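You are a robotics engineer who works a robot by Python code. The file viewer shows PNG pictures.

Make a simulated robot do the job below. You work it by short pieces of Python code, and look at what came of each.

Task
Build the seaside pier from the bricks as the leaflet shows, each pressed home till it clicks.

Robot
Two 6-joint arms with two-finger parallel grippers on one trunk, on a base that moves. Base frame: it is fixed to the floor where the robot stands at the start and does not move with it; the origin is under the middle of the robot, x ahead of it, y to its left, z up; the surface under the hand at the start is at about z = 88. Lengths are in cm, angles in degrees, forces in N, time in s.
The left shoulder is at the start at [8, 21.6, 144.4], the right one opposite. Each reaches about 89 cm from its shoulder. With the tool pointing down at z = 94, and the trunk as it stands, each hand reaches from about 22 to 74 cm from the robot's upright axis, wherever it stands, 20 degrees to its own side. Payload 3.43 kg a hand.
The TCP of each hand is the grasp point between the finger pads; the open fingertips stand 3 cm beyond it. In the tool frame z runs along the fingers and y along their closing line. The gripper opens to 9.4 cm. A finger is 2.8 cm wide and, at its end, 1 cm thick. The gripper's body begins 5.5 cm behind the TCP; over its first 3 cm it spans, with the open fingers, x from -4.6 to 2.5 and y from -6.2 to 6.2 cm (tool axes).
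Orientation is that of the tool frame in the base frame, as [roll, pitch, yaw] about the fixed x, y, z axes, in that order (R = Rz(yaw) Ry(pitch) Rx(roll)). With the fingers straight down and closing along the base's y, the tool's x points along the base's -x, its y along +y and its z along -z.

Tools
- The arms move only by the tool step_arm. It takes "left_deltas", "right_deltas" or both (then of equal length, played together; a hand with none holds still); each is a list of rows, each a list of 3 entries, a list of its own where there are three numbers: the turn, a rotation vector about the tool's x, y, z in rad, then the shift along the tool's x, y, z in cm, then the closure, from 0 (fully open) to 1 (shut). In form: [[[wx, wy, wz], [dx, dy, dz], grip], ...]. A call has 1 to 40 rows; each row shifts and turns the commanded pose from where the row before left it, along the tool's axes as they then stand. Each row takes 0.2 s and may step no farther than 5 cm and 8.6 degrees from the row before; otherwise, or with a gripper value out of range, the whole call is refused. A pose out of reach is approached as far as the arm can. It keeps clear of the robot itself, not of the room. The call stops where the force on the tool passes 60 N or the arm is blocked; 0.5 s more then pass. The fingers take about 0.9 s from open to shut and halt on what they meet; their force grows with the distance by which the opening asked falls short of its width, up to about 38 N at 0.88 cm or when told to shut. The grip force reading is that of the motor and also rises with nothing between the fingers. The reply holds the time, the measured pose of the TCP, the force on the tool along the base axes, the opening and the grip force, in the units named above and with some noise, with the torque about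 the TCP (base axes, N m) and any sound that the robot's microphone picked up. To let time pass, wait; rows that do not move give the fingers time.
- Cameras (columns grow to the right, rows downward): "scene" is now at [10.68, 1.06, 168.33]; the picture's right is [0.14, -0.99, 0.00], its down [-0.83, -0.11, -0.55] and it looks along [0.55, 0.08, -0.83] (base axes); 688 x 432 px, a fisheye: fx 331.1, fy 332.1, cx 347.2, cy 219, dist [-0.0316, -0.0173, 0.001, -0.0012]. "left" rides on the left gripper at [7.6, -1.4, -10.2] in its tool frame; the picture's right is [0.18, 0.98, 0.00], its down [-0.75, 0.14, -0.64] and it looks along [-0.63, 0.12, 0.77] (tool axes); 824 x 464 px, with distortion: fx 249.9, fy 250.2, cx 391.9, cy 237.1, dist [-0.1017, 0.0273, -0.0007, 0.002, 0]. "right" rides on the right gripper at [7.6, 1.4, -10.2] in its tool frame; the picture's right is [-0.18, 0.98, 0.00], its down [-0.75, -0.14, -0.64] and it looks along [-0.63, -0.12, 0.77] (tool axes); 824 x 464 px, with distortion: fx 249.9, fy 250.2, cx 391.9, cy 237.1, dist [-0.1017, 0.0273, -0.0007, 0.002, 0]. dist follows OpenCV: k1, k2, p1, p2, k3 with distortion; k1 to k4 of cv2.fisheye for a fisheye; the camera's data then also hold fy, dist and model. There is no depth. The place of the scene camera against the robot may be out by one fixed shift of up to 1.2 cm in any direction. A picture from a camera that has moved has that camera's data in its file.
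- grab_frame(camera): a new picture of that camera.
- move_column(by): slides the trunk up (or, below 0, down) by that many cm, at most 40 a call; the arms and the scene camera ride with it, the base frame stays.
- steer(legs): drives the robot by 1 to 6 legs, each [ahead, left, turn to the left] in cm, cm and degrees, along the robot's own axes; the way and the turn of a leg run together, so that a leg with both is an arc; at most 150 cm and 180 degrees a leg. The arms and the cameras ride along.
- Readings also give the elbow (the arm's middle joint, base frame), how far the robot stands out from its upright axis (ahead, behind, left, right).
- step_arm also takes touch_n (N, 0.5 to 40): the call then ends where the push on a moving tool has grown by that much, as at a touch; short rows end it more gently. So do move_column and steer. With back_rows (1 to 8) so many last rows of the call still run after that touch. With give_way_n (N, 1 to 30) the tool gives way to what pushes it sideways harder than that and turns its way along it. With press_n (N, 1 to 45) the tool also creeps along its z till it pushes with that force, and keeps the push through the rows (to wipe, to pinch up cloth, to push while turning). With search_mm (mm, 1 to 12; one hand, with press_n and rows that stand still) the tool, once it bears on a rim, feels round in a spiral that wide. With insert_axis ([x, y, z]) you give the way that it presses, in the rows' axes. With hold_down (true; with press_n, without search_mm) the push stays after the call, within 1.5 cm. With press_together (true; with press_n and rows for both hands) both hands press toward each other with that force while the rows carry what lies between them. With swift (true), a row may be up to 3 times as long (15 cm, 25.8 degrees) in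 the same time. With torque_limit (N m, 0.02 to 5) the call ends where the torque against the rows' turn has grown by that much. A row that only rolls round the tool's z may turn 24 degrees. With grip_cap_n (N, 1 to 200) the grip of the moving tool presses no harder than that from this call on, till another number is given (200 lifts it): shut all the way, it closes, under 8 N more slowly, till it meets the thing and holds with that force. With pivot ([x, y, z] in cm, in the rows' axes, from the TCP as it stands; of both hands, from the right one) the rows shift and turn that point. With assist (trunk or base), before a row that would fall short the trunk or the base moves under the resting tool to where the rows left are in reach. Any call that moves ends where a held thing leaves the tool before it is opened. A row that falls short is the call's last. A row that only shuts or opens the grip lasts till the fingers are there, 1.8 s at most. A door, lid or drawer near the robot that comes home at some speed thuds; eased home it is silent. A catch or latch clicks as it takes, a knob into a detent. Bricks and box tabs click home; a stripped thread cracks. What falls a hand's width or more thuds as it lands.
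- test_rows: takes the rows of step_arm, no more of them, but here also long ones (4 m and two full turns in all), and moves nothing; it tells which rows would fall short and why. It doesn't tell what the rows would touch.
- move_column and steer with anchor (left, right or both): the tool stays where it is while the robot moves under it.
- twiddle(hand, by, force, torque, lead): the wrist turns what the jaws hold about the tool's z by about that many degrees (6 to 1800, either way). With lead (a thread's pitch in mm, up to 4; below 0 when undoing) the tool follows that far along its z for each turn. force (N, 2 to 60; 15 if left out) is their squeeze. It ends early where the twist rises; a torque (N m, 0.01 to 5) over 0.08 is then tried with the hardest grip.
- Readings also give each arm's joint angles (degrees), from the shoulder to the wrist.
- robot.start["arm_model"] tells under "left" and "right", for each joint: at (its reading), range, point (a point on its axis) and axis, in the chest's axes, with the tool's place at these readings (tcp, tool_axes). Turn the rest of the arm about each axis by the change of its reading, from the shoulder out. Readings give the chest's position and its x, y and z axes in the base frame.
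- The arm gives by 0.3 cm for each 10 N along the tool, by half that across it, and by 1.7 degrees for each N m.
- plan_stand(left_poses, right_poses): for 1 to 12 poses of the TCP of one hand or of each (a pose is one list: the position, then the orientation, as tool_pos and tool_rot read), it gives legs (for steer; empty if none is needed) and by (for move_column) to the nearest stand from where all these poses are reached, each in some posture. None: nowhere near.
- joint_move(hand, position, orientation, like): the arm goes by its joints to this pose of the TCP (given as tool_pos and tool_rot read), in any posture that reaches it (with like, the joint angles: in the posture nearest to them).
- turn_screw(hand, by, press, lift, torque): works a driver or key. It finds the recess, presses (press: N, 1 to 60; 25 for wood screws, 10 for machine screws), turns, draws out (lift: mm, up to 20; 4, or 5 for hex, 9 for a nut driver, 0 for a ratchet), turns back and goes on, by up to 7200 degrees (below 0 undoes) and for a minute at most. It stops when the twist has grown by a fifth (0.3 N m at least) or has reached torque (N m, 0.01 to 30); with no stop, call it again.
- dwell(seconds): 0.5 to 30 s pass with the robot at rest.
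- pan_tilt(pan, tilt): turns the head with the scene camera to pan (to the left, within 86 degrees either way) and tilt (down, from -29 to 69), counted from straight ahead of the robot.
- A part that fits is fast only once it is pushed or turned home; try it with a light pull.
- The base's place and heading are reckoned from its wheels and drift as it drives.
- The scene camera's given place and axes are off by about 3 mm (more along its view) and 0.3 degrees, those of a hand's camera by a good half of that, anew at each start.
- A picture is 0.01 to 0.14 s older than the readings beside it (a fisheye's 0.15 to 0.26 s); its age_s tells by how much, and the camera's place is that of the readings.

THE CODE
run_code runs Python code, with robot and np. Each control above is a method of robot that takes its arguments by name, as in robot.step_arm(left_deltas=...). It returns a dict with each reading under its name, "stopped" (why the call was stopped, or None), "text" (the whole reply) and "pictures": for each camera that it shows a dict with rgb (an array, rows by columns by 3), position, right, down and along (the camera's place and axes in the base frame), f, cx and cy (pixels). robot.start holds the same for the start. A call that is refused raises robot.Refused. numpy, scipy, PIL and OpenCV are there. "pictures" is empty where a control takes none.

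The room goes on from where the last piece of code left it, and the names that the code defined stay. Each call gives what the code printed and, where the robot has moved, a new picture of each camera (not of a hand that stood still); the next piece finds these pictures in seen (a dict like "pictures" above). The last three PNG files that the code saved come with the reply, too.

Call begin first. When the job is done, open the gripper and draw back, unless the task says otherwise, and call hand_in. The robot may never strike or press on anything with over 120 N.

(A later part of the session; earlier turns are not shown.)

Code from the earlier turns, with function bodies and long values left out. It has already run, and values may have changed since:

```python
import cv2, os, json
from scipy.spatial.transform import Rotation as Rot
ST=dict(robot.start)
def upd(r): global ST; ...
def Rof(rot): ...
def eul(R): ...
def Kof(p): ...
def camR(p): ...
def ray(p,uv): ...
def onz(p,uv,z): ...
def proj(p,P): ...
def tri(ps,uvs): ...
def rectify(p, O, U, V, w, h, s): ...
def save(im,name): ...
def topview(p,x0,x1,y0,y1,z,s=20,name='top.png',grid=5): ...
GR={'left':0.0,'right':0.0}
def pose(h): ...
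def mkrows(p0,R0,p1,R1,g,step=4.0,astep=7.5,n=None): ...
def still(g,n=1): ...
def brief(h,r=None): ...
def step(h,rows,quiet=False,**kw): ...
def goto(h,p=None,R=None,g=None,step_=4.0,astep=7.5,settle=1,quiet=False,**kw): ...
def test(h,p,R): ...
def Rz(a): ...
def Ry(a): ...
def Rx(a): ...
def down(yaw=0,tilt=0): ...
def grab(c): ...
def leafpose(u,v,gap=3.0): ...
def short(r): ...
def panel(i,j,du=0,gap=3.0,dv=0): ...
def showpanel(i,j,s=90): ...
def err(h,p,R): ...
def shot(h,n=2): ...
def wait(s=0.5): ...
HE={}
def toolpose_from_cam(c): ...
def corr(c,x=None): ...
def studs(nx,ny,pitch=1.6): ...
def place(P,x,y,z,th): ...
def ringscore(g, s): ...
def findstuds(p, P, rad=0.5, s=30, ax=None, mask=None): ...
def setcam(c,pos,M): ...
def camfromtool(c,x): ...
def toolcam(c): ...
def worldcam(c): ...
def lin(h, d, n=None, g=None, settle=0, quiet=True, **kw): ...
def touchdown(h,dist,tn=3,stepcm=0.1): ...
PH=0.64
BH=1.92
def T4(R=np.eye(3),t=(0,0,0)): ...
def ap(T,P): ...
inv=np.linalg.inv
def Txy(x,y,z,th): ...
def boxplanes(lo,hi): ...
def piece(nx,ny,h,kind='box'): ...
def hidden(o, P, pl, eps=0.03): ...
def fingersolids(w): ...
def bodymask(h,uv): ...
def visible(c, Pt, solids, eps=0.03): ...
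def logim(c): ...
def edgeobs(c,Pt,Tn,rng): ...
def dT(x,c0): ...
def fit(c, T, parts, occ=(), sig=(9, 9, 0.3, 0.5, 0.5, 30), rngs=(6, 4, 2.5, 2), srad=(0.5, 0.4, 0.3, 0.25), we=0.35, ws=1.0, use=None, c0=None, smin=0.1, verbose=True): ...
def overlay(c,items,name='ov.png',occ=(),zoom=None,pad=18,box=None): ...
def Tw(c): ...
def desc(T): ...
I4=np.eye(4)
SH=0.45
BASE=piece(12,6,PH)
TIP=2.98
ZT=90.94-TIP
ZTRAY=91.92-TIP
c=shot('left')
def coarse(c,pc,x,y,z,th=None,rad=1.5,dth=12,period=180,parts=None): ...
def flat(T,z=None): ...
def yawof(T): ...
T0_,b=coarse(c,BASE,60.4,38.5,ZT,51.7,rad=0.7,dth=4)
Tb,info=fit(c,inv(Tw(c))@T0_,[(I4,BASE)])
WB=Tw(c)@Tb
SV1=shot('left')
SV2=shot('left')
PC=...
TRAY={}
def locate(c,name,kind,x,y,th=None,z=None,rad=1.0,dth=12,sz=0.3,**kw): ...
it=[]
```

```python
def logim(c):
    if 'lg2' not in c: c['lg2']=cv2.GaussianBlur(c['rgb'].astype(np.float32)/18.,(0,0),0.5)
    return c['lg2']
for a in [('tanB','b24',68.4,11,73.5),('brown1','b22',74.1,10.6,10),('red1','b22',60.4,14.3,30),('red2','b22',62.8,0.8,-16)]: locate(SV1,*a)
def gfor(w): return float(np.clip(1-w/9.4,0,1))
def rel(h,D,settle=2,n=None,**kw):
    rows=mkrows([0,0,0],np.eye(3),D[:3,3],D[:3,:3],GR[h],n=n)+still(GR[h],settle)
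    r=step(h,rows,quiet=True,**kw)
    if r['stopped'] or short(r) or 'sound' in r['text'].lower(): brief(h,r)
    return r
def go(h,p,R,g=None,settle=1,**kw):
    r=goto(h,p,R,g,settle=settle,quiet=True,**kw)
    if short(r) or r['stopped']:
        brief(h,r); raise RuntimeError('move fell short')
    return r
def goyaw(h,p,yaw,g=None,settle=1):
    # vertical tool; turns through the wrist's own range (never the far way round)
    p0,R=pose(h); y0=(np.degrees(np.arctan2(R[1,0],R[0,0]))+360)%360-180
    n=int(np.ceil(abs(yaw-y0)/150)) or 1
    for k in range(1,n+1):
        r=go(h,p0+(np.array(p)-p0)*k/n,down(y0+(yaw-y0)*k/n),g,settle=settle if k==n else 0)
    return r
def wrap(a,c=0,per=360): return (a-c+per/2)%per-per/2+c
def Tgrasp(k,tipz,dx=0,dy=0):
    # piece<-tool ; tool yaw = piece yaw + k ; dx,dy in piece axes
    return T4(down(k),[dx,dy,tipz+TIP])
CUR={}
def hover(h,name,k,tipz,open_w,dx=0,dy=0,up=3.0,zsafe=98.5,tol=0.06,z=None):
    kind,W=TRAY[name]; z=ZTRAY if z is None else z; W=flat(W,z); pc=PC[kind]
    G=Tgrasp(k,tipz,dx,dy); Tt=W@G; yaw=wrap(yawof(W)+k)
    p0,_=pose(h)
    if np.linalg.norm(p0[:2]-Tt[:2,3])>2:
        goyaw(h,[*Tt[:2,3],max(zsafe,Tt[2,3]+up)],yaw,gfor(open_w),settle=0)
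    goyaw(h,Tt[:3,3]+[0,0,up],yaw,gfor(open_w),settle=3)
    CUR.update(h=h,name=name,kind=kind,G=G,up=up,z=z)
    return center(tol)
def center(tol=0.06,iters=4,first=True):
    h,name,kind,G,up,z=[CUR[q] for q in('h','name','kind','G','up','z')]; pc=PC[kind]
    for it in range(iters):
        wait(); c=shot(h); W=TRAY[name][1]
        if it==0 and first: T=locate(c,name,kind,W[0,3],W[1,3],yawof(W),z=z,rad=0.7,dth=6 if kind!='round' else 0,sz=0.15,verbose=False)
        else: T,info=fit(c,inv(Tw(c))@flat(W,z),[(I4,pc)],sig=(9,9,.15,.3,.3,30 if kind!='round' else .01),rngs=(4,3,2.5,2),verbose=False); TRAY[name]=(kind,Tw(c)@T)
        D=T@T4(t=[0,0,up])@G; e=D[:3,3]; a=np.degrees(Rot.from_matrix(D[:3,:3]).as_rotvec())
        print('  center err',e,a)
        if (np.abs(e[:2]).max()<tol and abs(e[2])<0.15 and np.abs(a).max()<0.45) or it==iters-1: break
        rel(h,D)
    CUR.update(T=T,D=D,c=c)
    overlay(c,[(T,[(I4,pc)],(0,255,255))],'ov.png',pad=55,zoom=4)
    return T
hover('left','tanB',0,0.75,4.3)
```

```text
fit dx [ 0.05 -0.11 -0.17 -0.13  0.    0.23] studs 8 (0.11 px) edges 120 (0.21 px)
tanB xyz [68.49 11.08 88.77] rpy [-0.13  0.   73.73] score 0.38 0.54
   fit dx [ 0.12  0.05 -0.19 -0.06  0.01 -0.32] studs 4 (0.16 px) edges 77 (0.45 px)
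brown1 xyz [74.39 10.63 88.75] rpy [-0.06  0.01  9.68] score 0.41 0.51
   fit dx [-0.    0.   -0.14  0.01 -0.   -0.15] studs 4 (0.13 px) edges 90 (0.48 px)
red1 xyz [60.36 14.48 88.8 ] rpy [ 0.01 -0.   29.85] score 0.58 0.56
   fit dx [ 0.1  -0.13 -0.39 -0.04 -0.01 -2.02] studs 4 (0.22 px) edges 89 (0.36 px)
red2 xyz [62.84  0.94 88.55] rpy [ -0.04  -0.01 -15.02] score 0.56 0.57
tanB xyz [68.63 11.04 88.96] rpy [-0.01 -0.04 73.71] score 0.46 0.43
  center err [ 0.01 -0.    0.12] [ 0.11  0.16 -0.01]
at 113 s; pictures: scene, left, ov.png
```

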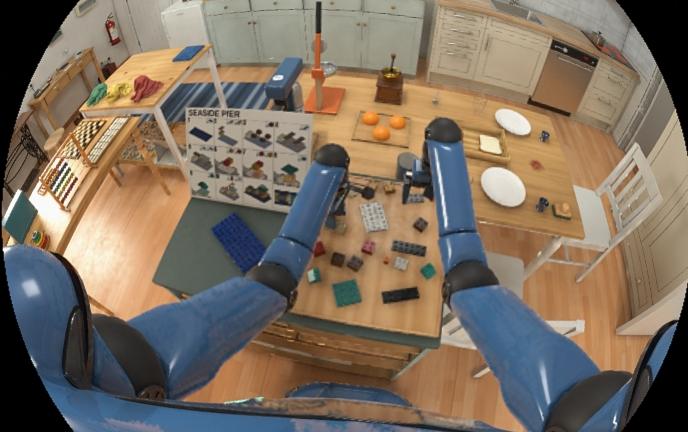

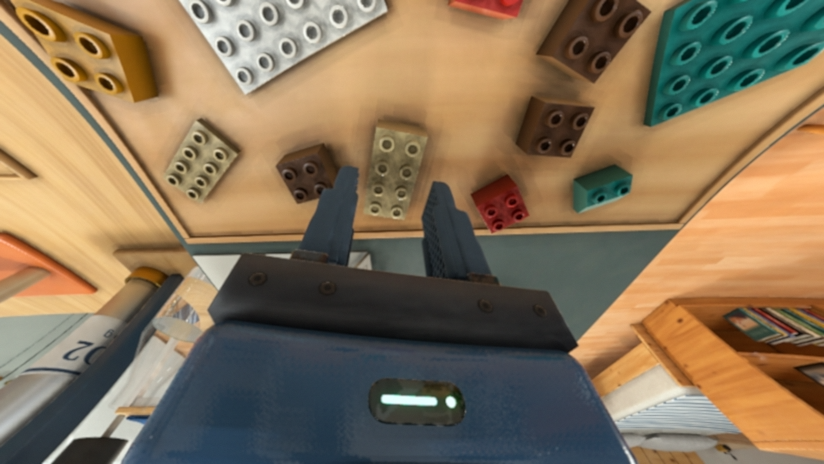

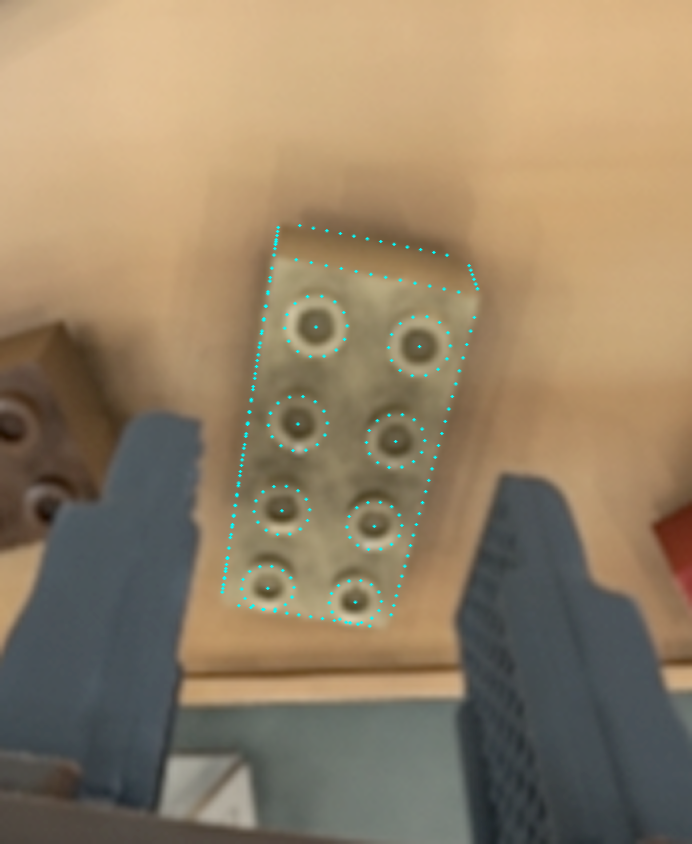

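```python
def heldfit(c,T0,kind,sig=(.3,.1,.06,.5,.5,1.0),occ=(),verbose=True,**kw):
    return fit(c,T0,[(I4,PC[kind])],sig=sig if kind!='round' else (*sig[:5],.01),rngs=(4,3,2,2),srad=(.4,.3,.25,.25),occ=occ,verbose=verbose,**kw)[0]
def grip(lift=4.0,floor=False):
    h,name,kind,G,up,z=[CUR[q] for q in('h','name','kind','G','up','z')]
    D=CUR['T']@G; R=pose(h)[1]
    d=R@D[:3,3]
    if floor:
        r=lin(h,d+[0,0,0.5],n=7,touch_n=4)
        if r['stopped']: brief(h,r); raise RuntimeError('touched early')
        r=lin(h,[0,0,-1.0],n=16,touch_n=2.5); print('  floor at',ST[h+'_tool_pos'],r['stopped'] is not None)
        lin(h,[0,0,0.09],n=1,settle=1)
    else:
        r=lin(h,d,n=8,touch_n=4,settle=2)
        if r['stopped']: brief(h,r); raise RuntimeError('touched early')
    c=shot(h); T=heldfit(c,inv(G),kind,sig=(.3,.3,.1,.5,.5,3)); print('  before shut',desc(T)); zg=ST[h+'_tool_pos'][2]
    r=step(h,still(1.0,1),quiet=True); step(h,still(1.0,2),quiet=True); brief(h,r); print('  meanF',ST[h+'_mean force'])
    lin(h,[0,0,lift],n=4,settle=2); wait()
    T0=inv(G).copy(); T0[0,3]=T[0,3]; T0[2,3]=zg-z
    c=shot(h); H=heldfit(c,T0,kind); CUR.update(H=H,c=c); print('  held',desc(H),'w',ST[h+'_width'],'gf',ST[h+'_grip_force'],'z prior %.2f'%(zg-z))
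    overlay(c,[(H,[(I4,PC[kind])],(0,255,255))],'held.png',pad=30,zoom=5)
    return H
H=grip()
```

```text
fit dx [ 0.05 -0.03  0.05 -0.22  0.03  0.03] studs 8 (0.13 px) edges 123 (0.21 px)
  before shut xyz [-0.05 -0.04  3.68] rpy [179.78  -0.03 179.97]
left t 116.7 pos [68.43, 11.05, 92.57] rot [179.9, 0.2, -106.3] F [0.3, -0.8, -0.1] T [-0.03, -0.01, 0.01] w 3.02 gf 37.8 | stop: None
   >> left joints allow a turn about the tool's z of: [250.0, -80.0]
  meanF [-0.1, -0.1, 0.2]
   fit dx [ 0.   -0.02 -0.02  0.02 -0.11  0.2 ] studs 8 (0.17 px) edges 53 (0.46 px)
  held xyz [-0.06 -0.01  3.67] rpy [-179.98    0.11  179.8 ] w 3.02 gf 37.9 z prior 3.65
at 119 s; pictures: scene, left, held.png
```

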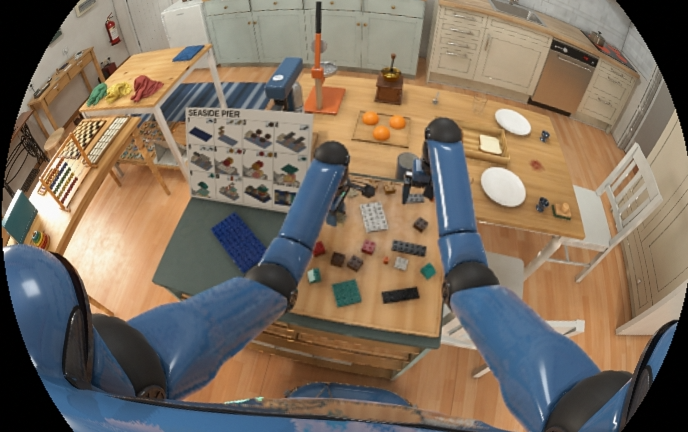

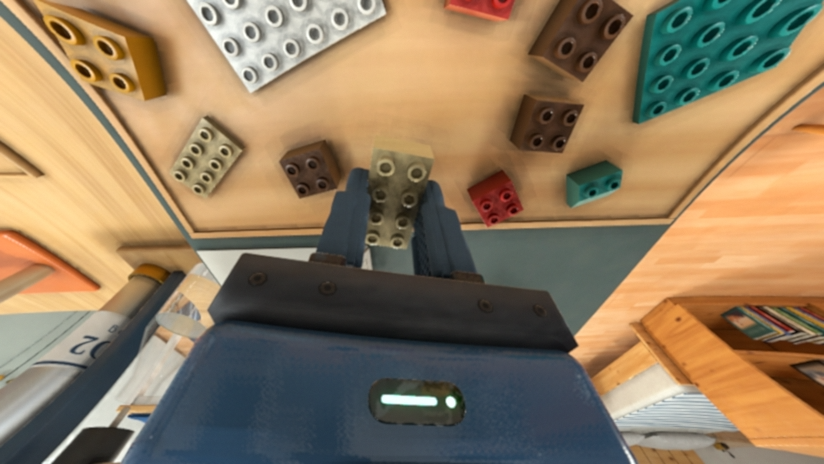

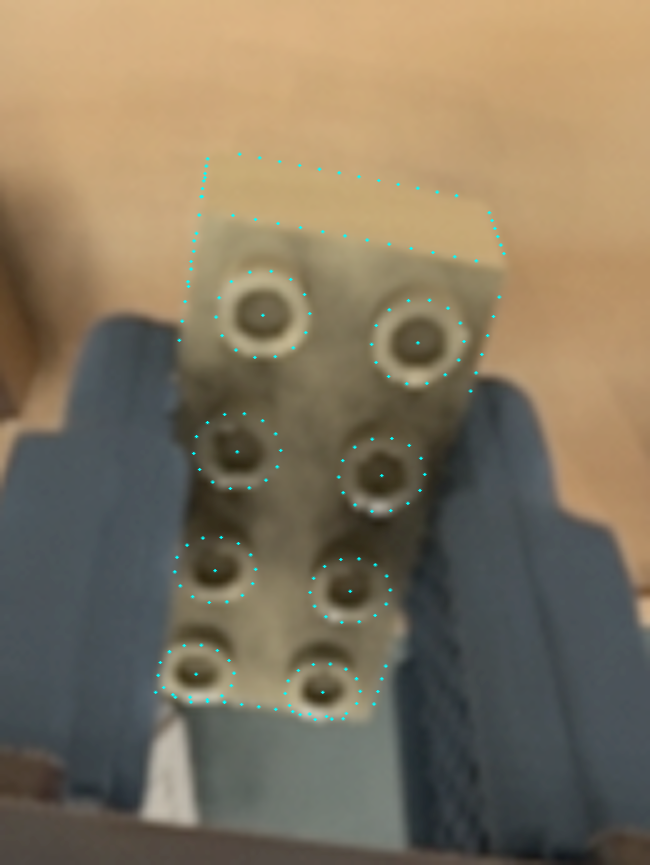

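```python
BUILT=[(I4,BASE)]
def cell(i,j,z,th=0): return Txy((i-5.5)*1.6,(j-2.5)*1.6,z,th)
def measure(c,first=False,verbose=False):
    global WB
    occ=[(CUR['H'],PC[CUR['kind']]['pl']+[0,0,0,0.25])] if CUR.get('H') is not None else []
    if CUR.get('H') is not None:
        pc=PC[CUR['kind']]; occ.append((CUR['H'],boxplanes([-pc['nx']*.8+.2,-pc['ny']*.8+.2,0],[pc['nx']*.8-.2,pc['ny']*.8-.2,pc['h']+SH+.1])))
    T0=inv(Tw(c))@flat(WB,ZT)
    kw=dict(rngs=(6,4,2.5,2),srad=(.6,.4,.3,.25)) if first else dict(rngs=(4,2.5,2),srad=(.4,.3,.25))
    T,info=fit(c,T0,BUILT,occ=occ,sig=(9,9,.2,.4,.4,30),verbose=verbose,we=0.2,**kw)
    WB=Tw(c)@T; CUR.update(Tb=T,info=info,occ=occ); return T
def relpose(Tb,H,tg):
    E=inv(tg)@inv(Tb)@H   # piece in target frame
    return E
def showE(E): return 'dx %.3f dy %.3f dz %.3f  rot %s'%(*E[:3,3],np.degrees(Rot.from_matrix(E[:3,:3]).as_rotvec()))
def ovboth(c,name='ov.png',**kw):
    it=[(CUR['Tb'],BUILT,(255,255,0))]
    if CUR.get('H') is not None: it.append((CUR['H'],[(I4,PC[CUR['kind']])],(0,255,255)))
    overlay(c,it,name,**kw)
def align(gap,tol=0.035,iters=6,first=False,atol=0.35):
    h=CUR['h']; tg=CUR['tg']
    for it in range(iters):
        wait(); c=shot(h); Tb=measure(c,first and it==0); E=relpose(Tb,CUR['H'],tg); i=CUR['info']
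        print('  align',showE(E),'| studs %d %.2f edges %d %.2f'%(i['ns'],i['srms'],i['ne'],i['erms']))
        a=np.degrees(Rot.from_matrix(E[:3,:3]).as_rotvec())
        if CUR['kind']=='round': a[2]=0
        if (np.abs(E[:2,3]).max()<tol and abs(E[2,3]-gap)<0.15 and np.abs(a[2])<atol and np.abs(a[:2]).max()<0.6) or it==iters-1: break
        assert np.abs(E[:2,3]).max()<0.7 and i['ns']>=6,'fit doubtful'
        D=Tb@tg@T4(t=[0,0,gap])@inv(CUR['H'])
        if it>=1:
            rv=Rot.from_matrix(D[:3,:3]).as_rotvec(); g=0.8; pt=CUR['H'][:3,3]; dp=ap(D,pt)-pt
            rv=rv*np.where(np.abs(np.degrees(rv))>[0.45,0.45,0.2],0.7,0)
            R=Rot.from_rotvec(rv).as_matrix(); D=T4(R,pt+g*dp-R@pt)
        rel(h,D)
    CUR.update(c=c,E=E); return E
def carry(tg,zsafe,gap=SH+0.45,via=None):
    h=CUR['h']; CUR['tg']=tg
    Tt=flat(WB,ZT)@tg@T4(t=[0,0,gap])@inv(CUR['H']); R=Tt[:3,:3]; yaw=wrap(np.degrees(np.arctan2(R[1,0],R[0,0]))+180)
    p0,R_=pose(h); y0=wrap(np.degrees(np.arctan2(R_[1,0],R_[0,0]))+180)
    if p0[2]<zsafe-.3: goyaw(h,[p0[0],p0[1],zsafe],y0,settle=0)
    goyaw(h,[*Tt[:2,3],zsafe],yaw,settle=2); wait()
    c=shot(h); CUR['H']=heldfit(c,CUR['H'],CUR['kind'],sig=(.2,.1,.04,.3,.3,.7),verbose=False); print('  held',desc(CUR['H']))
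    W0=WB.copy(); measure(c,True); i=CUR['info']; print('  plate',desc(WB),'moved',WB[:2,3]-W0[:2,3],'studs %d %.2f edges %d %.2f'%(i['ns'],i['srms'],i['ne'],i['erms']))
    if np.linalg.norm(WB[:2,3]-W0[:2,3])>0.5 or i['srms']>0.5 or i['erms']>0.7: ovboth(c); raise RuntimeError('check the plate')
    rel(h,CUR['Tb']@tg@T4(t=[0,0,gap])@inv(CUR['H']),touch_n=4)
    E=align(gap); ovboth(CUR['c']); brief(h); return E
E=carry(cell(0.5,2.5,PH,-90),97.5)
```

```text
held xyz [-0.05 -0.02  3.65] rpy [179.93   0.23 179.9 ]
  plate xyz [60.52 38.66 87.91] rpy [-0.01  0.08 50.98] moved [ 0.07 -0.03] studs 50 0.10 edges 281 0.50
  align dx 0.039 dy 0.121 dz 0.939  rot [-0.27 -0.06 -0.27] | studs 50 0.15 edges 262 0.57
  align dx 0.012 dy -0.049 dz 0.880  rot [-0.29 -0.04  0.26] | studs 50 0.13 edges 259 0.57
  align dx 0.012 dy -0.048 dz 0.876  rot [-0.3  -0.02  0.26] | studs 50 0.13 edges 258 0.59
  align dx -0.056 dy 0.040 dz 0.929  rot [ 0.07  0.35 -0.27] | studs 50 0.12 edges 262 0.56
  align dx 0.014 dy 0.030 dz 0.860  rot [0.42 0.04 0.23] | studs 50 0.12 edges 261 0.57
left t 131.2 pos [55.44, 32.36, 93.09] rot [179.4, -0.3, 141.0] F [-0.6, -0.2, -0.9] T [-0.01, -0.02, -0.05] w 3.02 gf 37.9 | stop: None
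at 131 s; pictures: scene, left, ov.png
```

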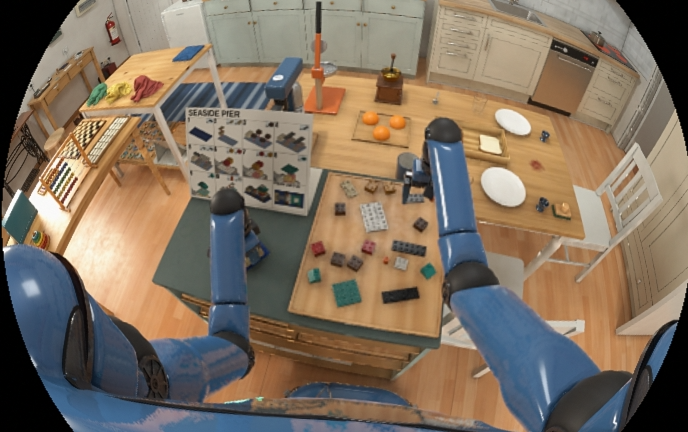

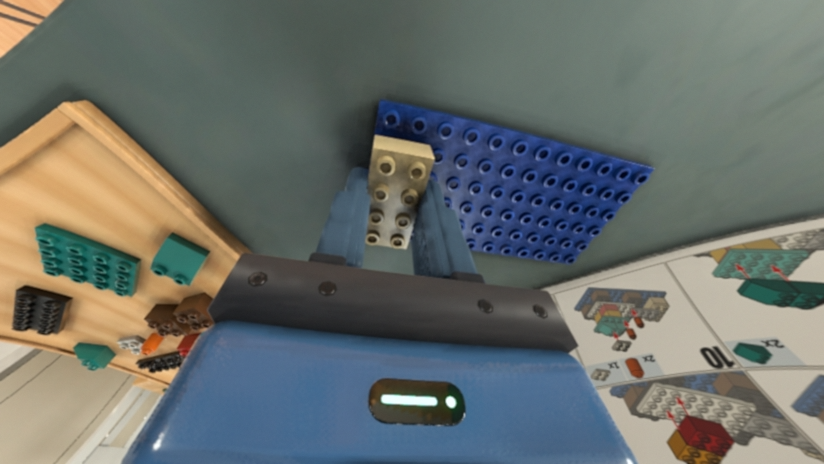

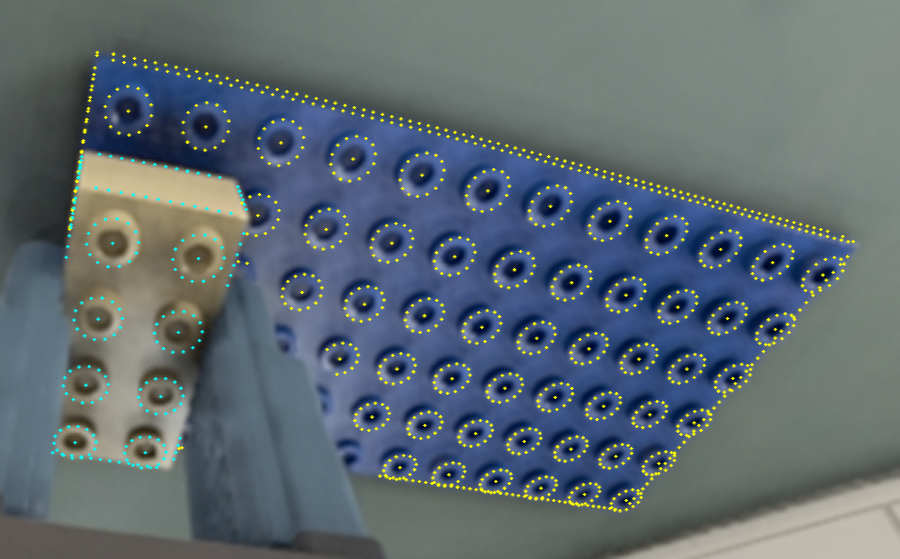

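```python
def look(refit=True,name='ov.png',sig=(.2,.1,.1,1,1,1),label='now'):
    h=CUR['h']; c=shot(h)
    if refit and CUR.get('H') is not None: CUR['H']=heldfit(c,CUR['H'],CUR['kind'],sig=sig,verbose=False)
    Tb=measure(c); E=relpose(Tb,CUR['H'],CUR['tg']); i=CUR['info']
    print('  '+label,showE(E),'| held',desc(CUR['H']),'| studs %d %.2f'%(i['ns'],i['srms']),'F',ST.get(h+'_mean force'))
    CUR.update(c=c,E=E)
    if name: ovboth(c,name)
    return E
def lower(extra=0.05,tn=3):
    h=CUR['h']; d=CUR['E'][2,3]+extra
    r=lin(h,[0,0,-d],n=int(np.ceil(d/0.06)),touch_n=tn); brief(h,r); wait()
    return look(sig=(.2,.1,.04,.5,.5,.7),label='touch')
E=lower()
```

```text
left t 134.1 pos [55.46, 32.44, 92.62] rot [179.5, -0.3, 140.9] F [-0.7, -0.6, 1.1] T [0.0, 0.01, -0.03] w 3.02 gf 38.6 | stop: stopped in row 12 (left hand): the force on the tool changed by as much as was asked; the commanded pose now lies on the row's line, as far along as the tool got
   >> left joints allow a turn about the tool's z of: [110.0, -220.0]
   >> stopped in row 12 (left hand): the force on the tool changed by as much as was asked; the commanded pose now lies on the row's line, as far along as the tool got
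  touch dx 0.029 dy -0.023 dz 0.347  rot [ 0.24 -0.14 -0.15] | held xyz [-0.04 -0.03  3.63] rpy [179.73   0.35 179.91] | studs 50 0.13 F [0.63, 0.0, 0.89]
at 135 s; pictures: scene, left, ov.png
```

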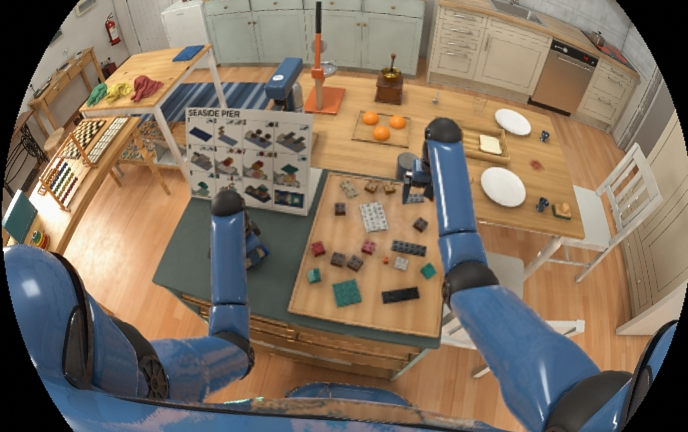

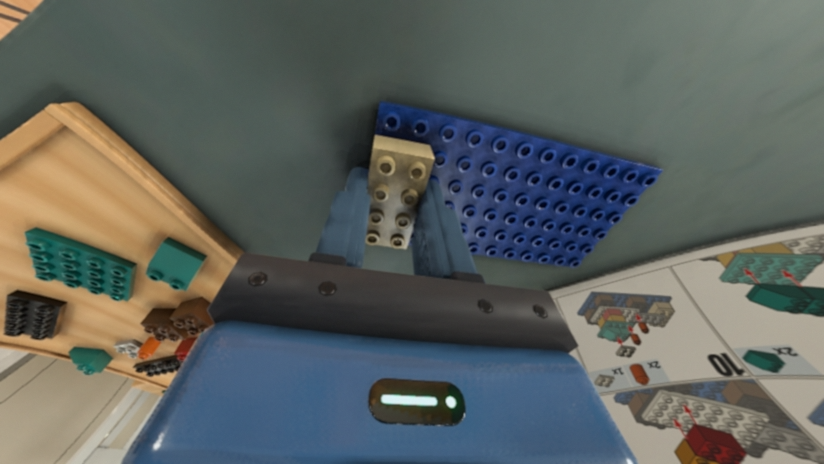

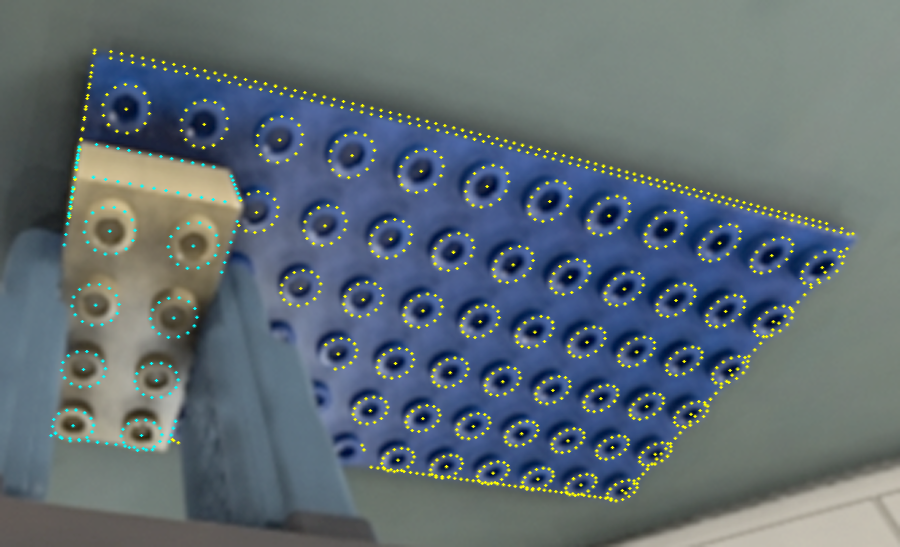

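```python
def extra_lines(r):
    known=('time','left_','right_','trunk travel','robot x','stands out','chest ','head pan','left joints','right joints')
    return [l for l in r['text'].split('\n') if l.strip() and not l.startswith(known)]
def press(fmax=30,dz=0.15,nmax=14,after=1):
    h=CUR['h']; clicks=0; left=None
    for k in range(nmax):
        r=lin(h,[0,0,-dz],n=1,settle=2); ex=extra_lines(r); F=ST[h+'_mean force']
        print('   z %.2f F %s T %s w %.2f'%(ST[h+'_tool_pos'][2],F,ST[h+'_torque'],ST[h+'_width']),ex or '')
        if any('click' in l for l in ex): clicks+=1; left=after
        elif left is not None: left-=1
        if F[2]>fmax or r['stopped'] or left==0: break
    return clicks
press(fmax=25); E=look()
```

```text
z 92.57 F [-0.23, 0.38, 3.03] T [-0.03, 0.01, 0.0] w 3.02 
   z 92.55 F [-1.1, 0.32, 7.09] T [0.02, 0.01, -0.05] w 3.02 
   z 92.54 F [-1.45, 0.69, 9.36] T [0.01, 0.0, -0.03] w 3.02 
   z 92.53 F [-1.32, 0.91, 11.28] T [-0.01, 0.02, -0.06] w 3.02 
   z 92.52 F [-1.57, 0.94, 14.75] T [-0.04, 0.06, -0.02] w 3.02 
   z 92.59 F [-2.24, 0.18, 17.04] T [0.0, 0.04, -0.04] w 3.02 
   z 92.43 F [-2.23, 0.47, 17.92] T [0.0, 0.07, -0.01] w 3.02 
   z 92.31 F [-2.78, 0.64, 18.85] T [0.01, 0.07, -0.05] w 3.02 
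   z 92.31 F [-3.06, 0.86, 21.37] T [-0.08, 0.07, -0.03] w 3.02 
   z 92.30 F [-3.49, 0.33, 23.54] T [-0.15, 0.03, -0.03] w 3.02 
   z 92.29 F [-2.37, 1.31, 27.33] T [-0.14, 0.14, 0.03] w 3.02 ['heard: click']
  now dx 0.027 dy -0.031 dz 0.019  rot [ 0.18 -0.65 -0.24] | held xyz [-0.04 -0.04  3.63] rpy [179.44   0.39 179.97] | studs 49 0.12 F [-2.37, 1.31, 27.33]
at 142 s; pictures: scene, left, ov.png
```

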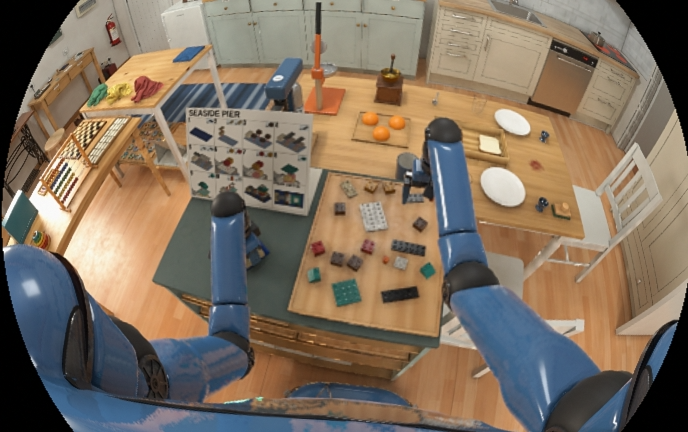

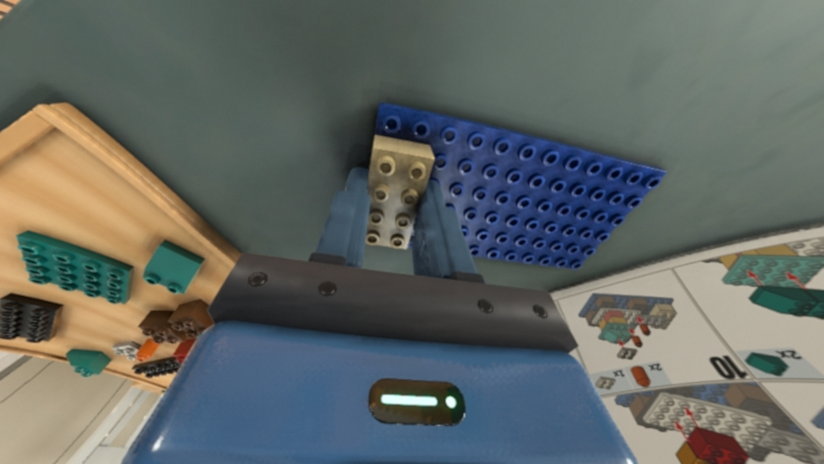

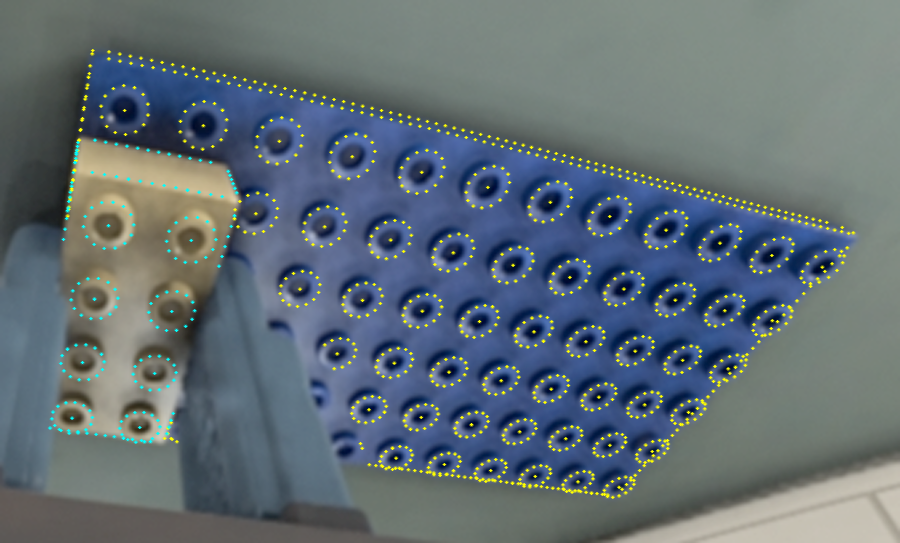

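```python
def unload(target=2.5):
    h=CUR['h']
    for k in range(6):
        F=ST[h+'_mean force'][2]
        if F<target+1.5: break
        r=lin(h,[0,0,min(1.2,(F-target)*0.036)],n=2,settle=3); 
        if extra_lines(r): print(extra_lines(r))
    print('  unloaded',ST[h+'_mean force'],ST[h+'_tool_pos'])
def release(open_by=1.2,up=4.5,add=True):
    h=CUR['h']; unload()
    r=step(h,still(gfor(ST[h+'_width']+0.15+open_by),1),quiet=True); r2=step(h,still(GR[h],2),quiet=True)
    print('  opened',ST[h+'_width'],ST[h+'_mean force'],extra_lines(r),extra_lines(r2))
    r=lin(h,[0,0,1.5],n=4); r2=lin(h,[0,0,up-1.5],n=2,settle=2); print(extra_lines(r),extra_lines(r2)); wait()
    CUR['H']=None; pc=PC[CUR['kind']]
    if add: BUILT.append((CUR['tg'],pc))
    return check()
def check(k=-1,name='ov.png'):
    h=CUR['h']; c=shot(h); Tb=measure(c,True); tg,pc=BUILT[k]
    T,info=fit(c,Tb@tg,[(I4,pc)],occ=[(Tb@Tp,q['pl']) for Tp,q in BUILT if Tp is not tg],sig=(.5,.5,.3,1,1,3 if pc['kind']!='round' else .01),rngs=(3,2),srad=(.3,.25),verbose=False)
    print('  check',showE(inv(Tb@tg)@T),'studs',info['ns'],'| plate',desc(WB)); ovboth(c,name); CUR['c']=c
release()
```

```text
unloaded [1.31, 0.25, 3.87] [55.4, 32.38, 92.29]
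  opened 4.37 [-0.24, 0.41, -0.38] [] []
[] []
  check dx 0.007 dy -0.018 dz -0.013  rot [-0.14 -0.08 -0.13] studs 8 | plate xyz [60.47 38.67 87.95] rpy [ 0.07  0.13 51.38]
at 149 s; pictures: scene, left, ov.png
```

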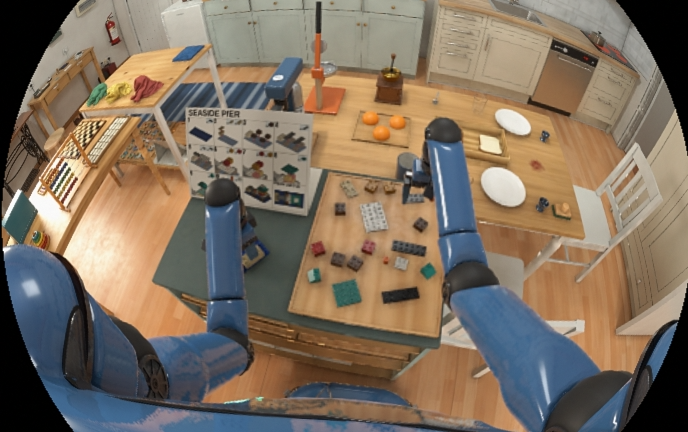

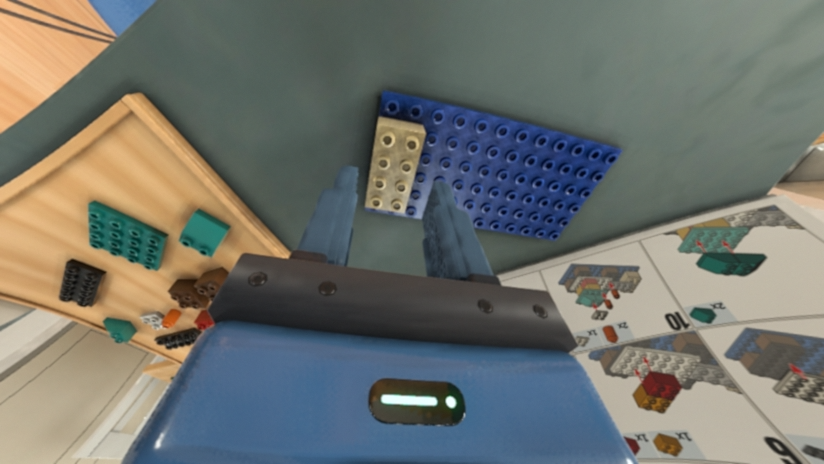

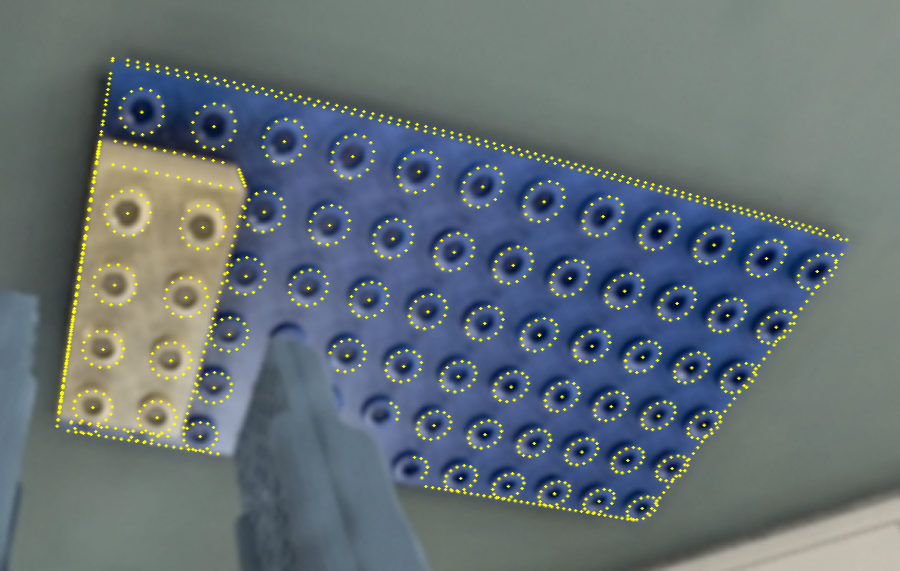

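```python
goyaw('left',[52,45,100],-50)
test('left',[33,58,103],down(-90,25))
go('left',[33,58,103],down(-90,25),settle=2); wait()
c=shot('left'); save(cv2.resize(c['rgb'][::-1,::-1],None,fx=1.6,fy=1.6,interpolation=cv2.INTER_CUBIC),'a.png')
topview(worldcam(c),-35,60,-50,60,25,8,'b.png',grid=10); CB=c
```

```text
left hand would fall short: row 1, 2, 3, 4, 5, 6, 7 (row 1: joint 5 at its end (1 is at the shoulder); short by 2.2 cm and 5.0 degrees; no clear posture reaches the last pose from here; it does with the base 0.0 cm ahead and 45.0 to the left; it does with the tool turned by [21.0, -19.0, 9.0] degrees about the base axes; with assist the robot looks for a place from which the rows are in reach)
left t 151.4 pos [51.1, 45.69, 100.07] rot [180.0, 1.2, 128.0] F [-0.1, 0.2, -0.2] T [0.06, 0.01, 0.01] w 4.37 gf 0.1 | stop: None
   >> left hand out of reach, approached as far as the arm can: row 1 (row 1: joint 5 at its end (1 is at the shoulder); short by 2.3 cm and 5.0 degrees)
   >> left joints allow a turn about the tool's z of: [80.0, -250.0]
Traceback (most recent call last):
  File "code33", line 4, in <module>
    go('left',[33,58,103],down(-90,25),settle=2); wait()
    ~~^^^^^^^^^^^^^^^^^^^^^^^^^^^^^^^^^^^^^^^^^^
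  File "code27", line 15, in go
    brief(h,r); raise RuntimeError('move fell short')
                ^^^^^^^^^^^^^^^^^^^^^^^^^^^^^^^^^^^^^
RuntimeError: move fell short
at 151 s; pictures: scene, left
```

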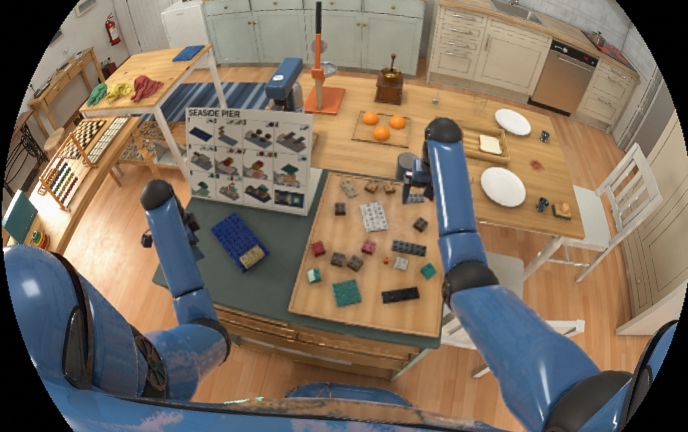

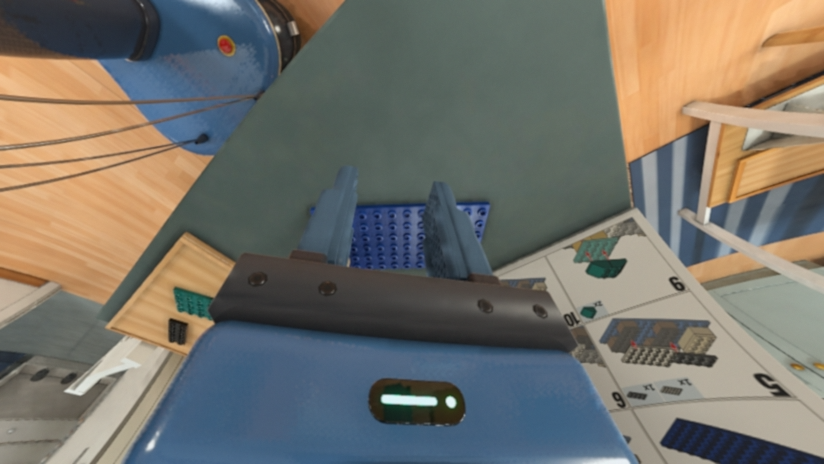

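```python
go('left',[52,46,100],down(-50))
goyaw('left',[36,62,100],-85,settle=2); wait()
c=shot('left'); CB=c
a=topview(worldcam(c),-35,60,-45,55,12,7,None,grid=10); b=topview(worldcam(c),-35,60,-45,55,30,7,None,grid=10); save(np.hstack([a,b]),'b.png')
```

```text
at 155 s; pictures: scene, left, b.png
```

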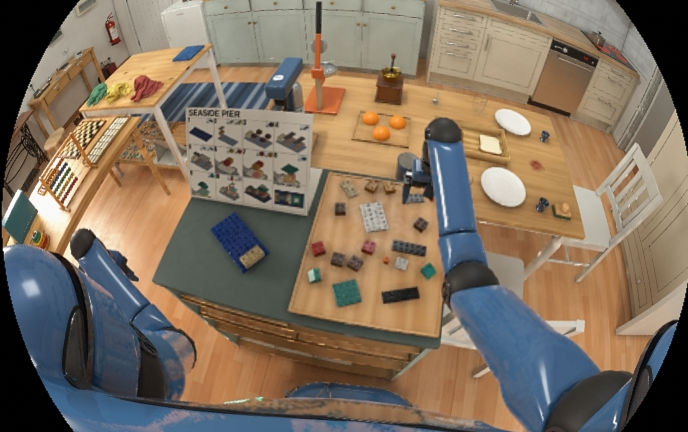

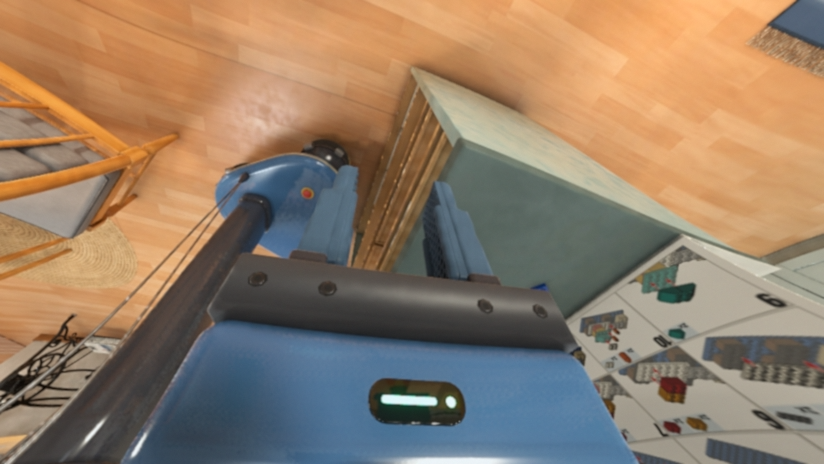

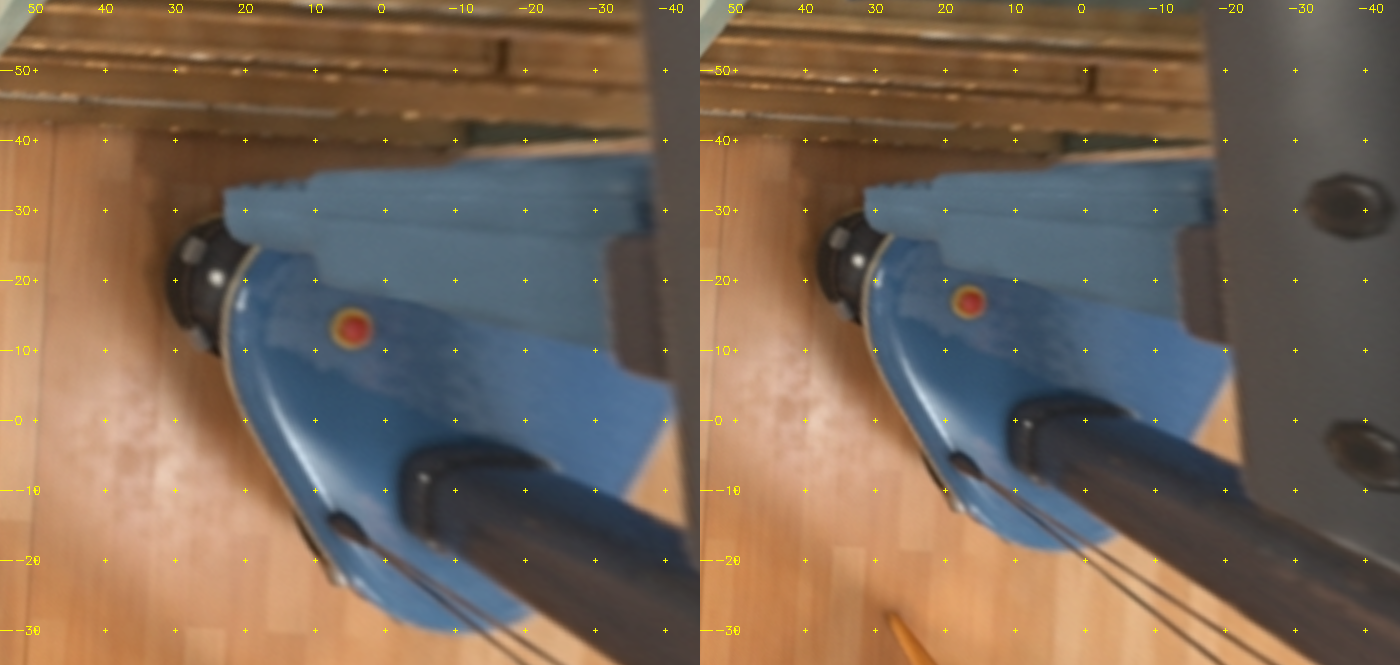

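```python
goyaw('left',[54,42,101],0)
go('left',[66,16,111],down(10,25))
go('right',[74,-14,112],down(0,25))
r=upd(robot.move_column(by=-9)); print(ST['trunk travel left (down, up)'],ST['left_tool_pos'],ST['right_tool_pos'],ST['left_elbow'],ST['right_elbow'])
go('right',[82,-11,101],down(0,25),settle=2); wait()
HE['right']=(np.array([7.6,1.4,-10.3]),None)
c=shot('right'); print(c['tR'].T@(c['position']-c['tp']),eul(c['tR'].T@camR(c)))
HE['right']=(np.array([7.6,1.4,-10.3]),Rot.from_euler('xyz',[-39.95,0,100.6],degrees=True).as_matrix())
SV3=c; topview(worldcam(c),66,91,-22,14,ZTRAY+BH,32,'a.png')
```

```text
left t 156.1 pos [43.56, 53.7, 100.22] rot [179.6, -0.3, 130.0] F [0.5, -0.9, 0.2] T [0.01, 0.01, -0.01] w 4.37 gf 0.0 | stop: None
   >> left hand out of reach, approached as far as the arm can: row 6 (row 6: joint 5 at its end (1 is at the shoulder); short by 2.3 cm and 7.0 degrees)
   >> left joints allow a turn about the tool's z of: [70.0, -270.0]
Traceback (most recent call last):
  File "code35", line 2, in <module>
    goyaw('left',[54,42,101],0)
    ~~~~~^^^^^^^^^^^^^^^^^^^^^^
  File "code27", line 22, in goyaw
    r=go(h,p0+(np.array(p)-p0)*k/n,down(y0+(yaw-y0)*k/n),g,settle=settle if k==n else 0)
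  File "code27", line 15, in go
    brief(h,r); raise RuntimeError('move fell short')
                ^^^^^^^^^^^^^^^^^^^^^^^^^^^^^^^^^^^^^
RuntimeError: move fell short
at 156 s; pictures: scene, left
```

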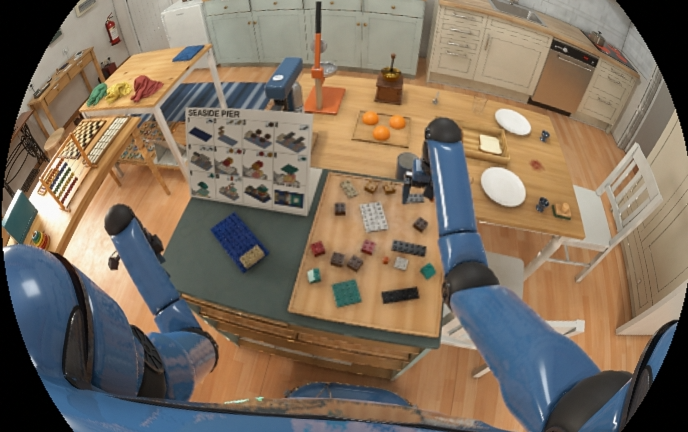

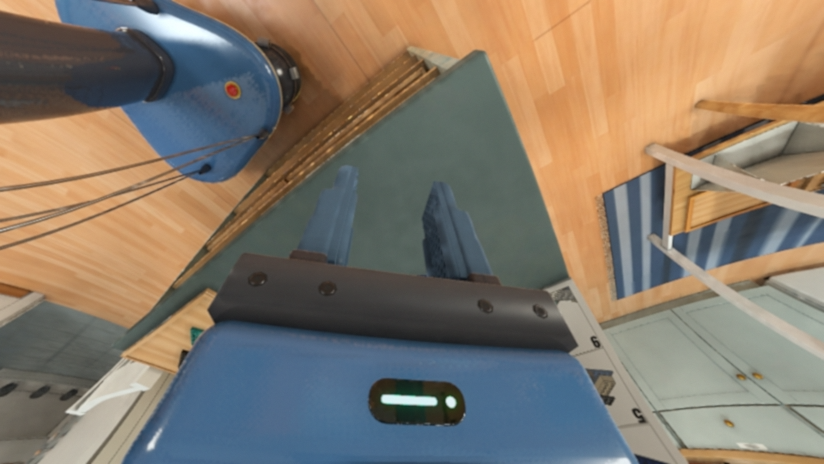

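```python
def reach(h,p,R,p0=None):
    q0,R0_=pose(h); r=robot.test_rows(**{h+'_deltas':mkrows(q0,R0_,p,R,GR[h])[:40]})
    return ('fall short' not in r['text']), r['text']
def go(h,p,R,g=None,settle=1,**kw):
    ok,t=reach(h,p,R)
    if not ok: print(t); raise RuntimeError('would fall short; not moved')
    r=goto(h,p,R,g,settle=settle,quiet=True,**kw)
    if short(r) or r['stopped']:
        brief(h,r); raise RuntimeError('move stopped')
    if extra_lines(r): print(extra_lines(r))
    return r
go('left',[50,53,99.5],down(-50))
goyaw('left',[60,36,101],0)
go('left',[66,16,111],down(10,25))
go('right',[74,-14,112],down(0,25))
r=upd(robot.move_column(by=-9)); print(ST['trunk travel left (down, up)'],ST['left_tool_pos'],ST['right_tool_pos'],ST['left_elbow'],ST['right_elbow'])
go('right',[82,-11,101],down(0,25),settle=2); wait()
c=shot('right'); print(c['tR'].T@(c['position']-c['tp']),eul(c['tR'].T@camR(c)))
HE['right']=(np.array([7.6,1.4,-10.3]),Rot.from_euler('xyz',[-39.95,0,100.6],degrees=True).as_matrix())
SV3=c; topview(worldcam(c),66,91,-22,14,ZTRAY+BH,32,'a.png')
```

```text
[-68.6, 15.4] [66.0, 15.95, 102.04] [73.94, -13.94, 103.25] [30.86, 18.65, 102.99] [37.06, -18.39, 106.54]
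[  7.58   1.46 -10.17] [-40.05  -0.02 100.7 ]
at 165 s; pictures: scene, right, left, a.png
```

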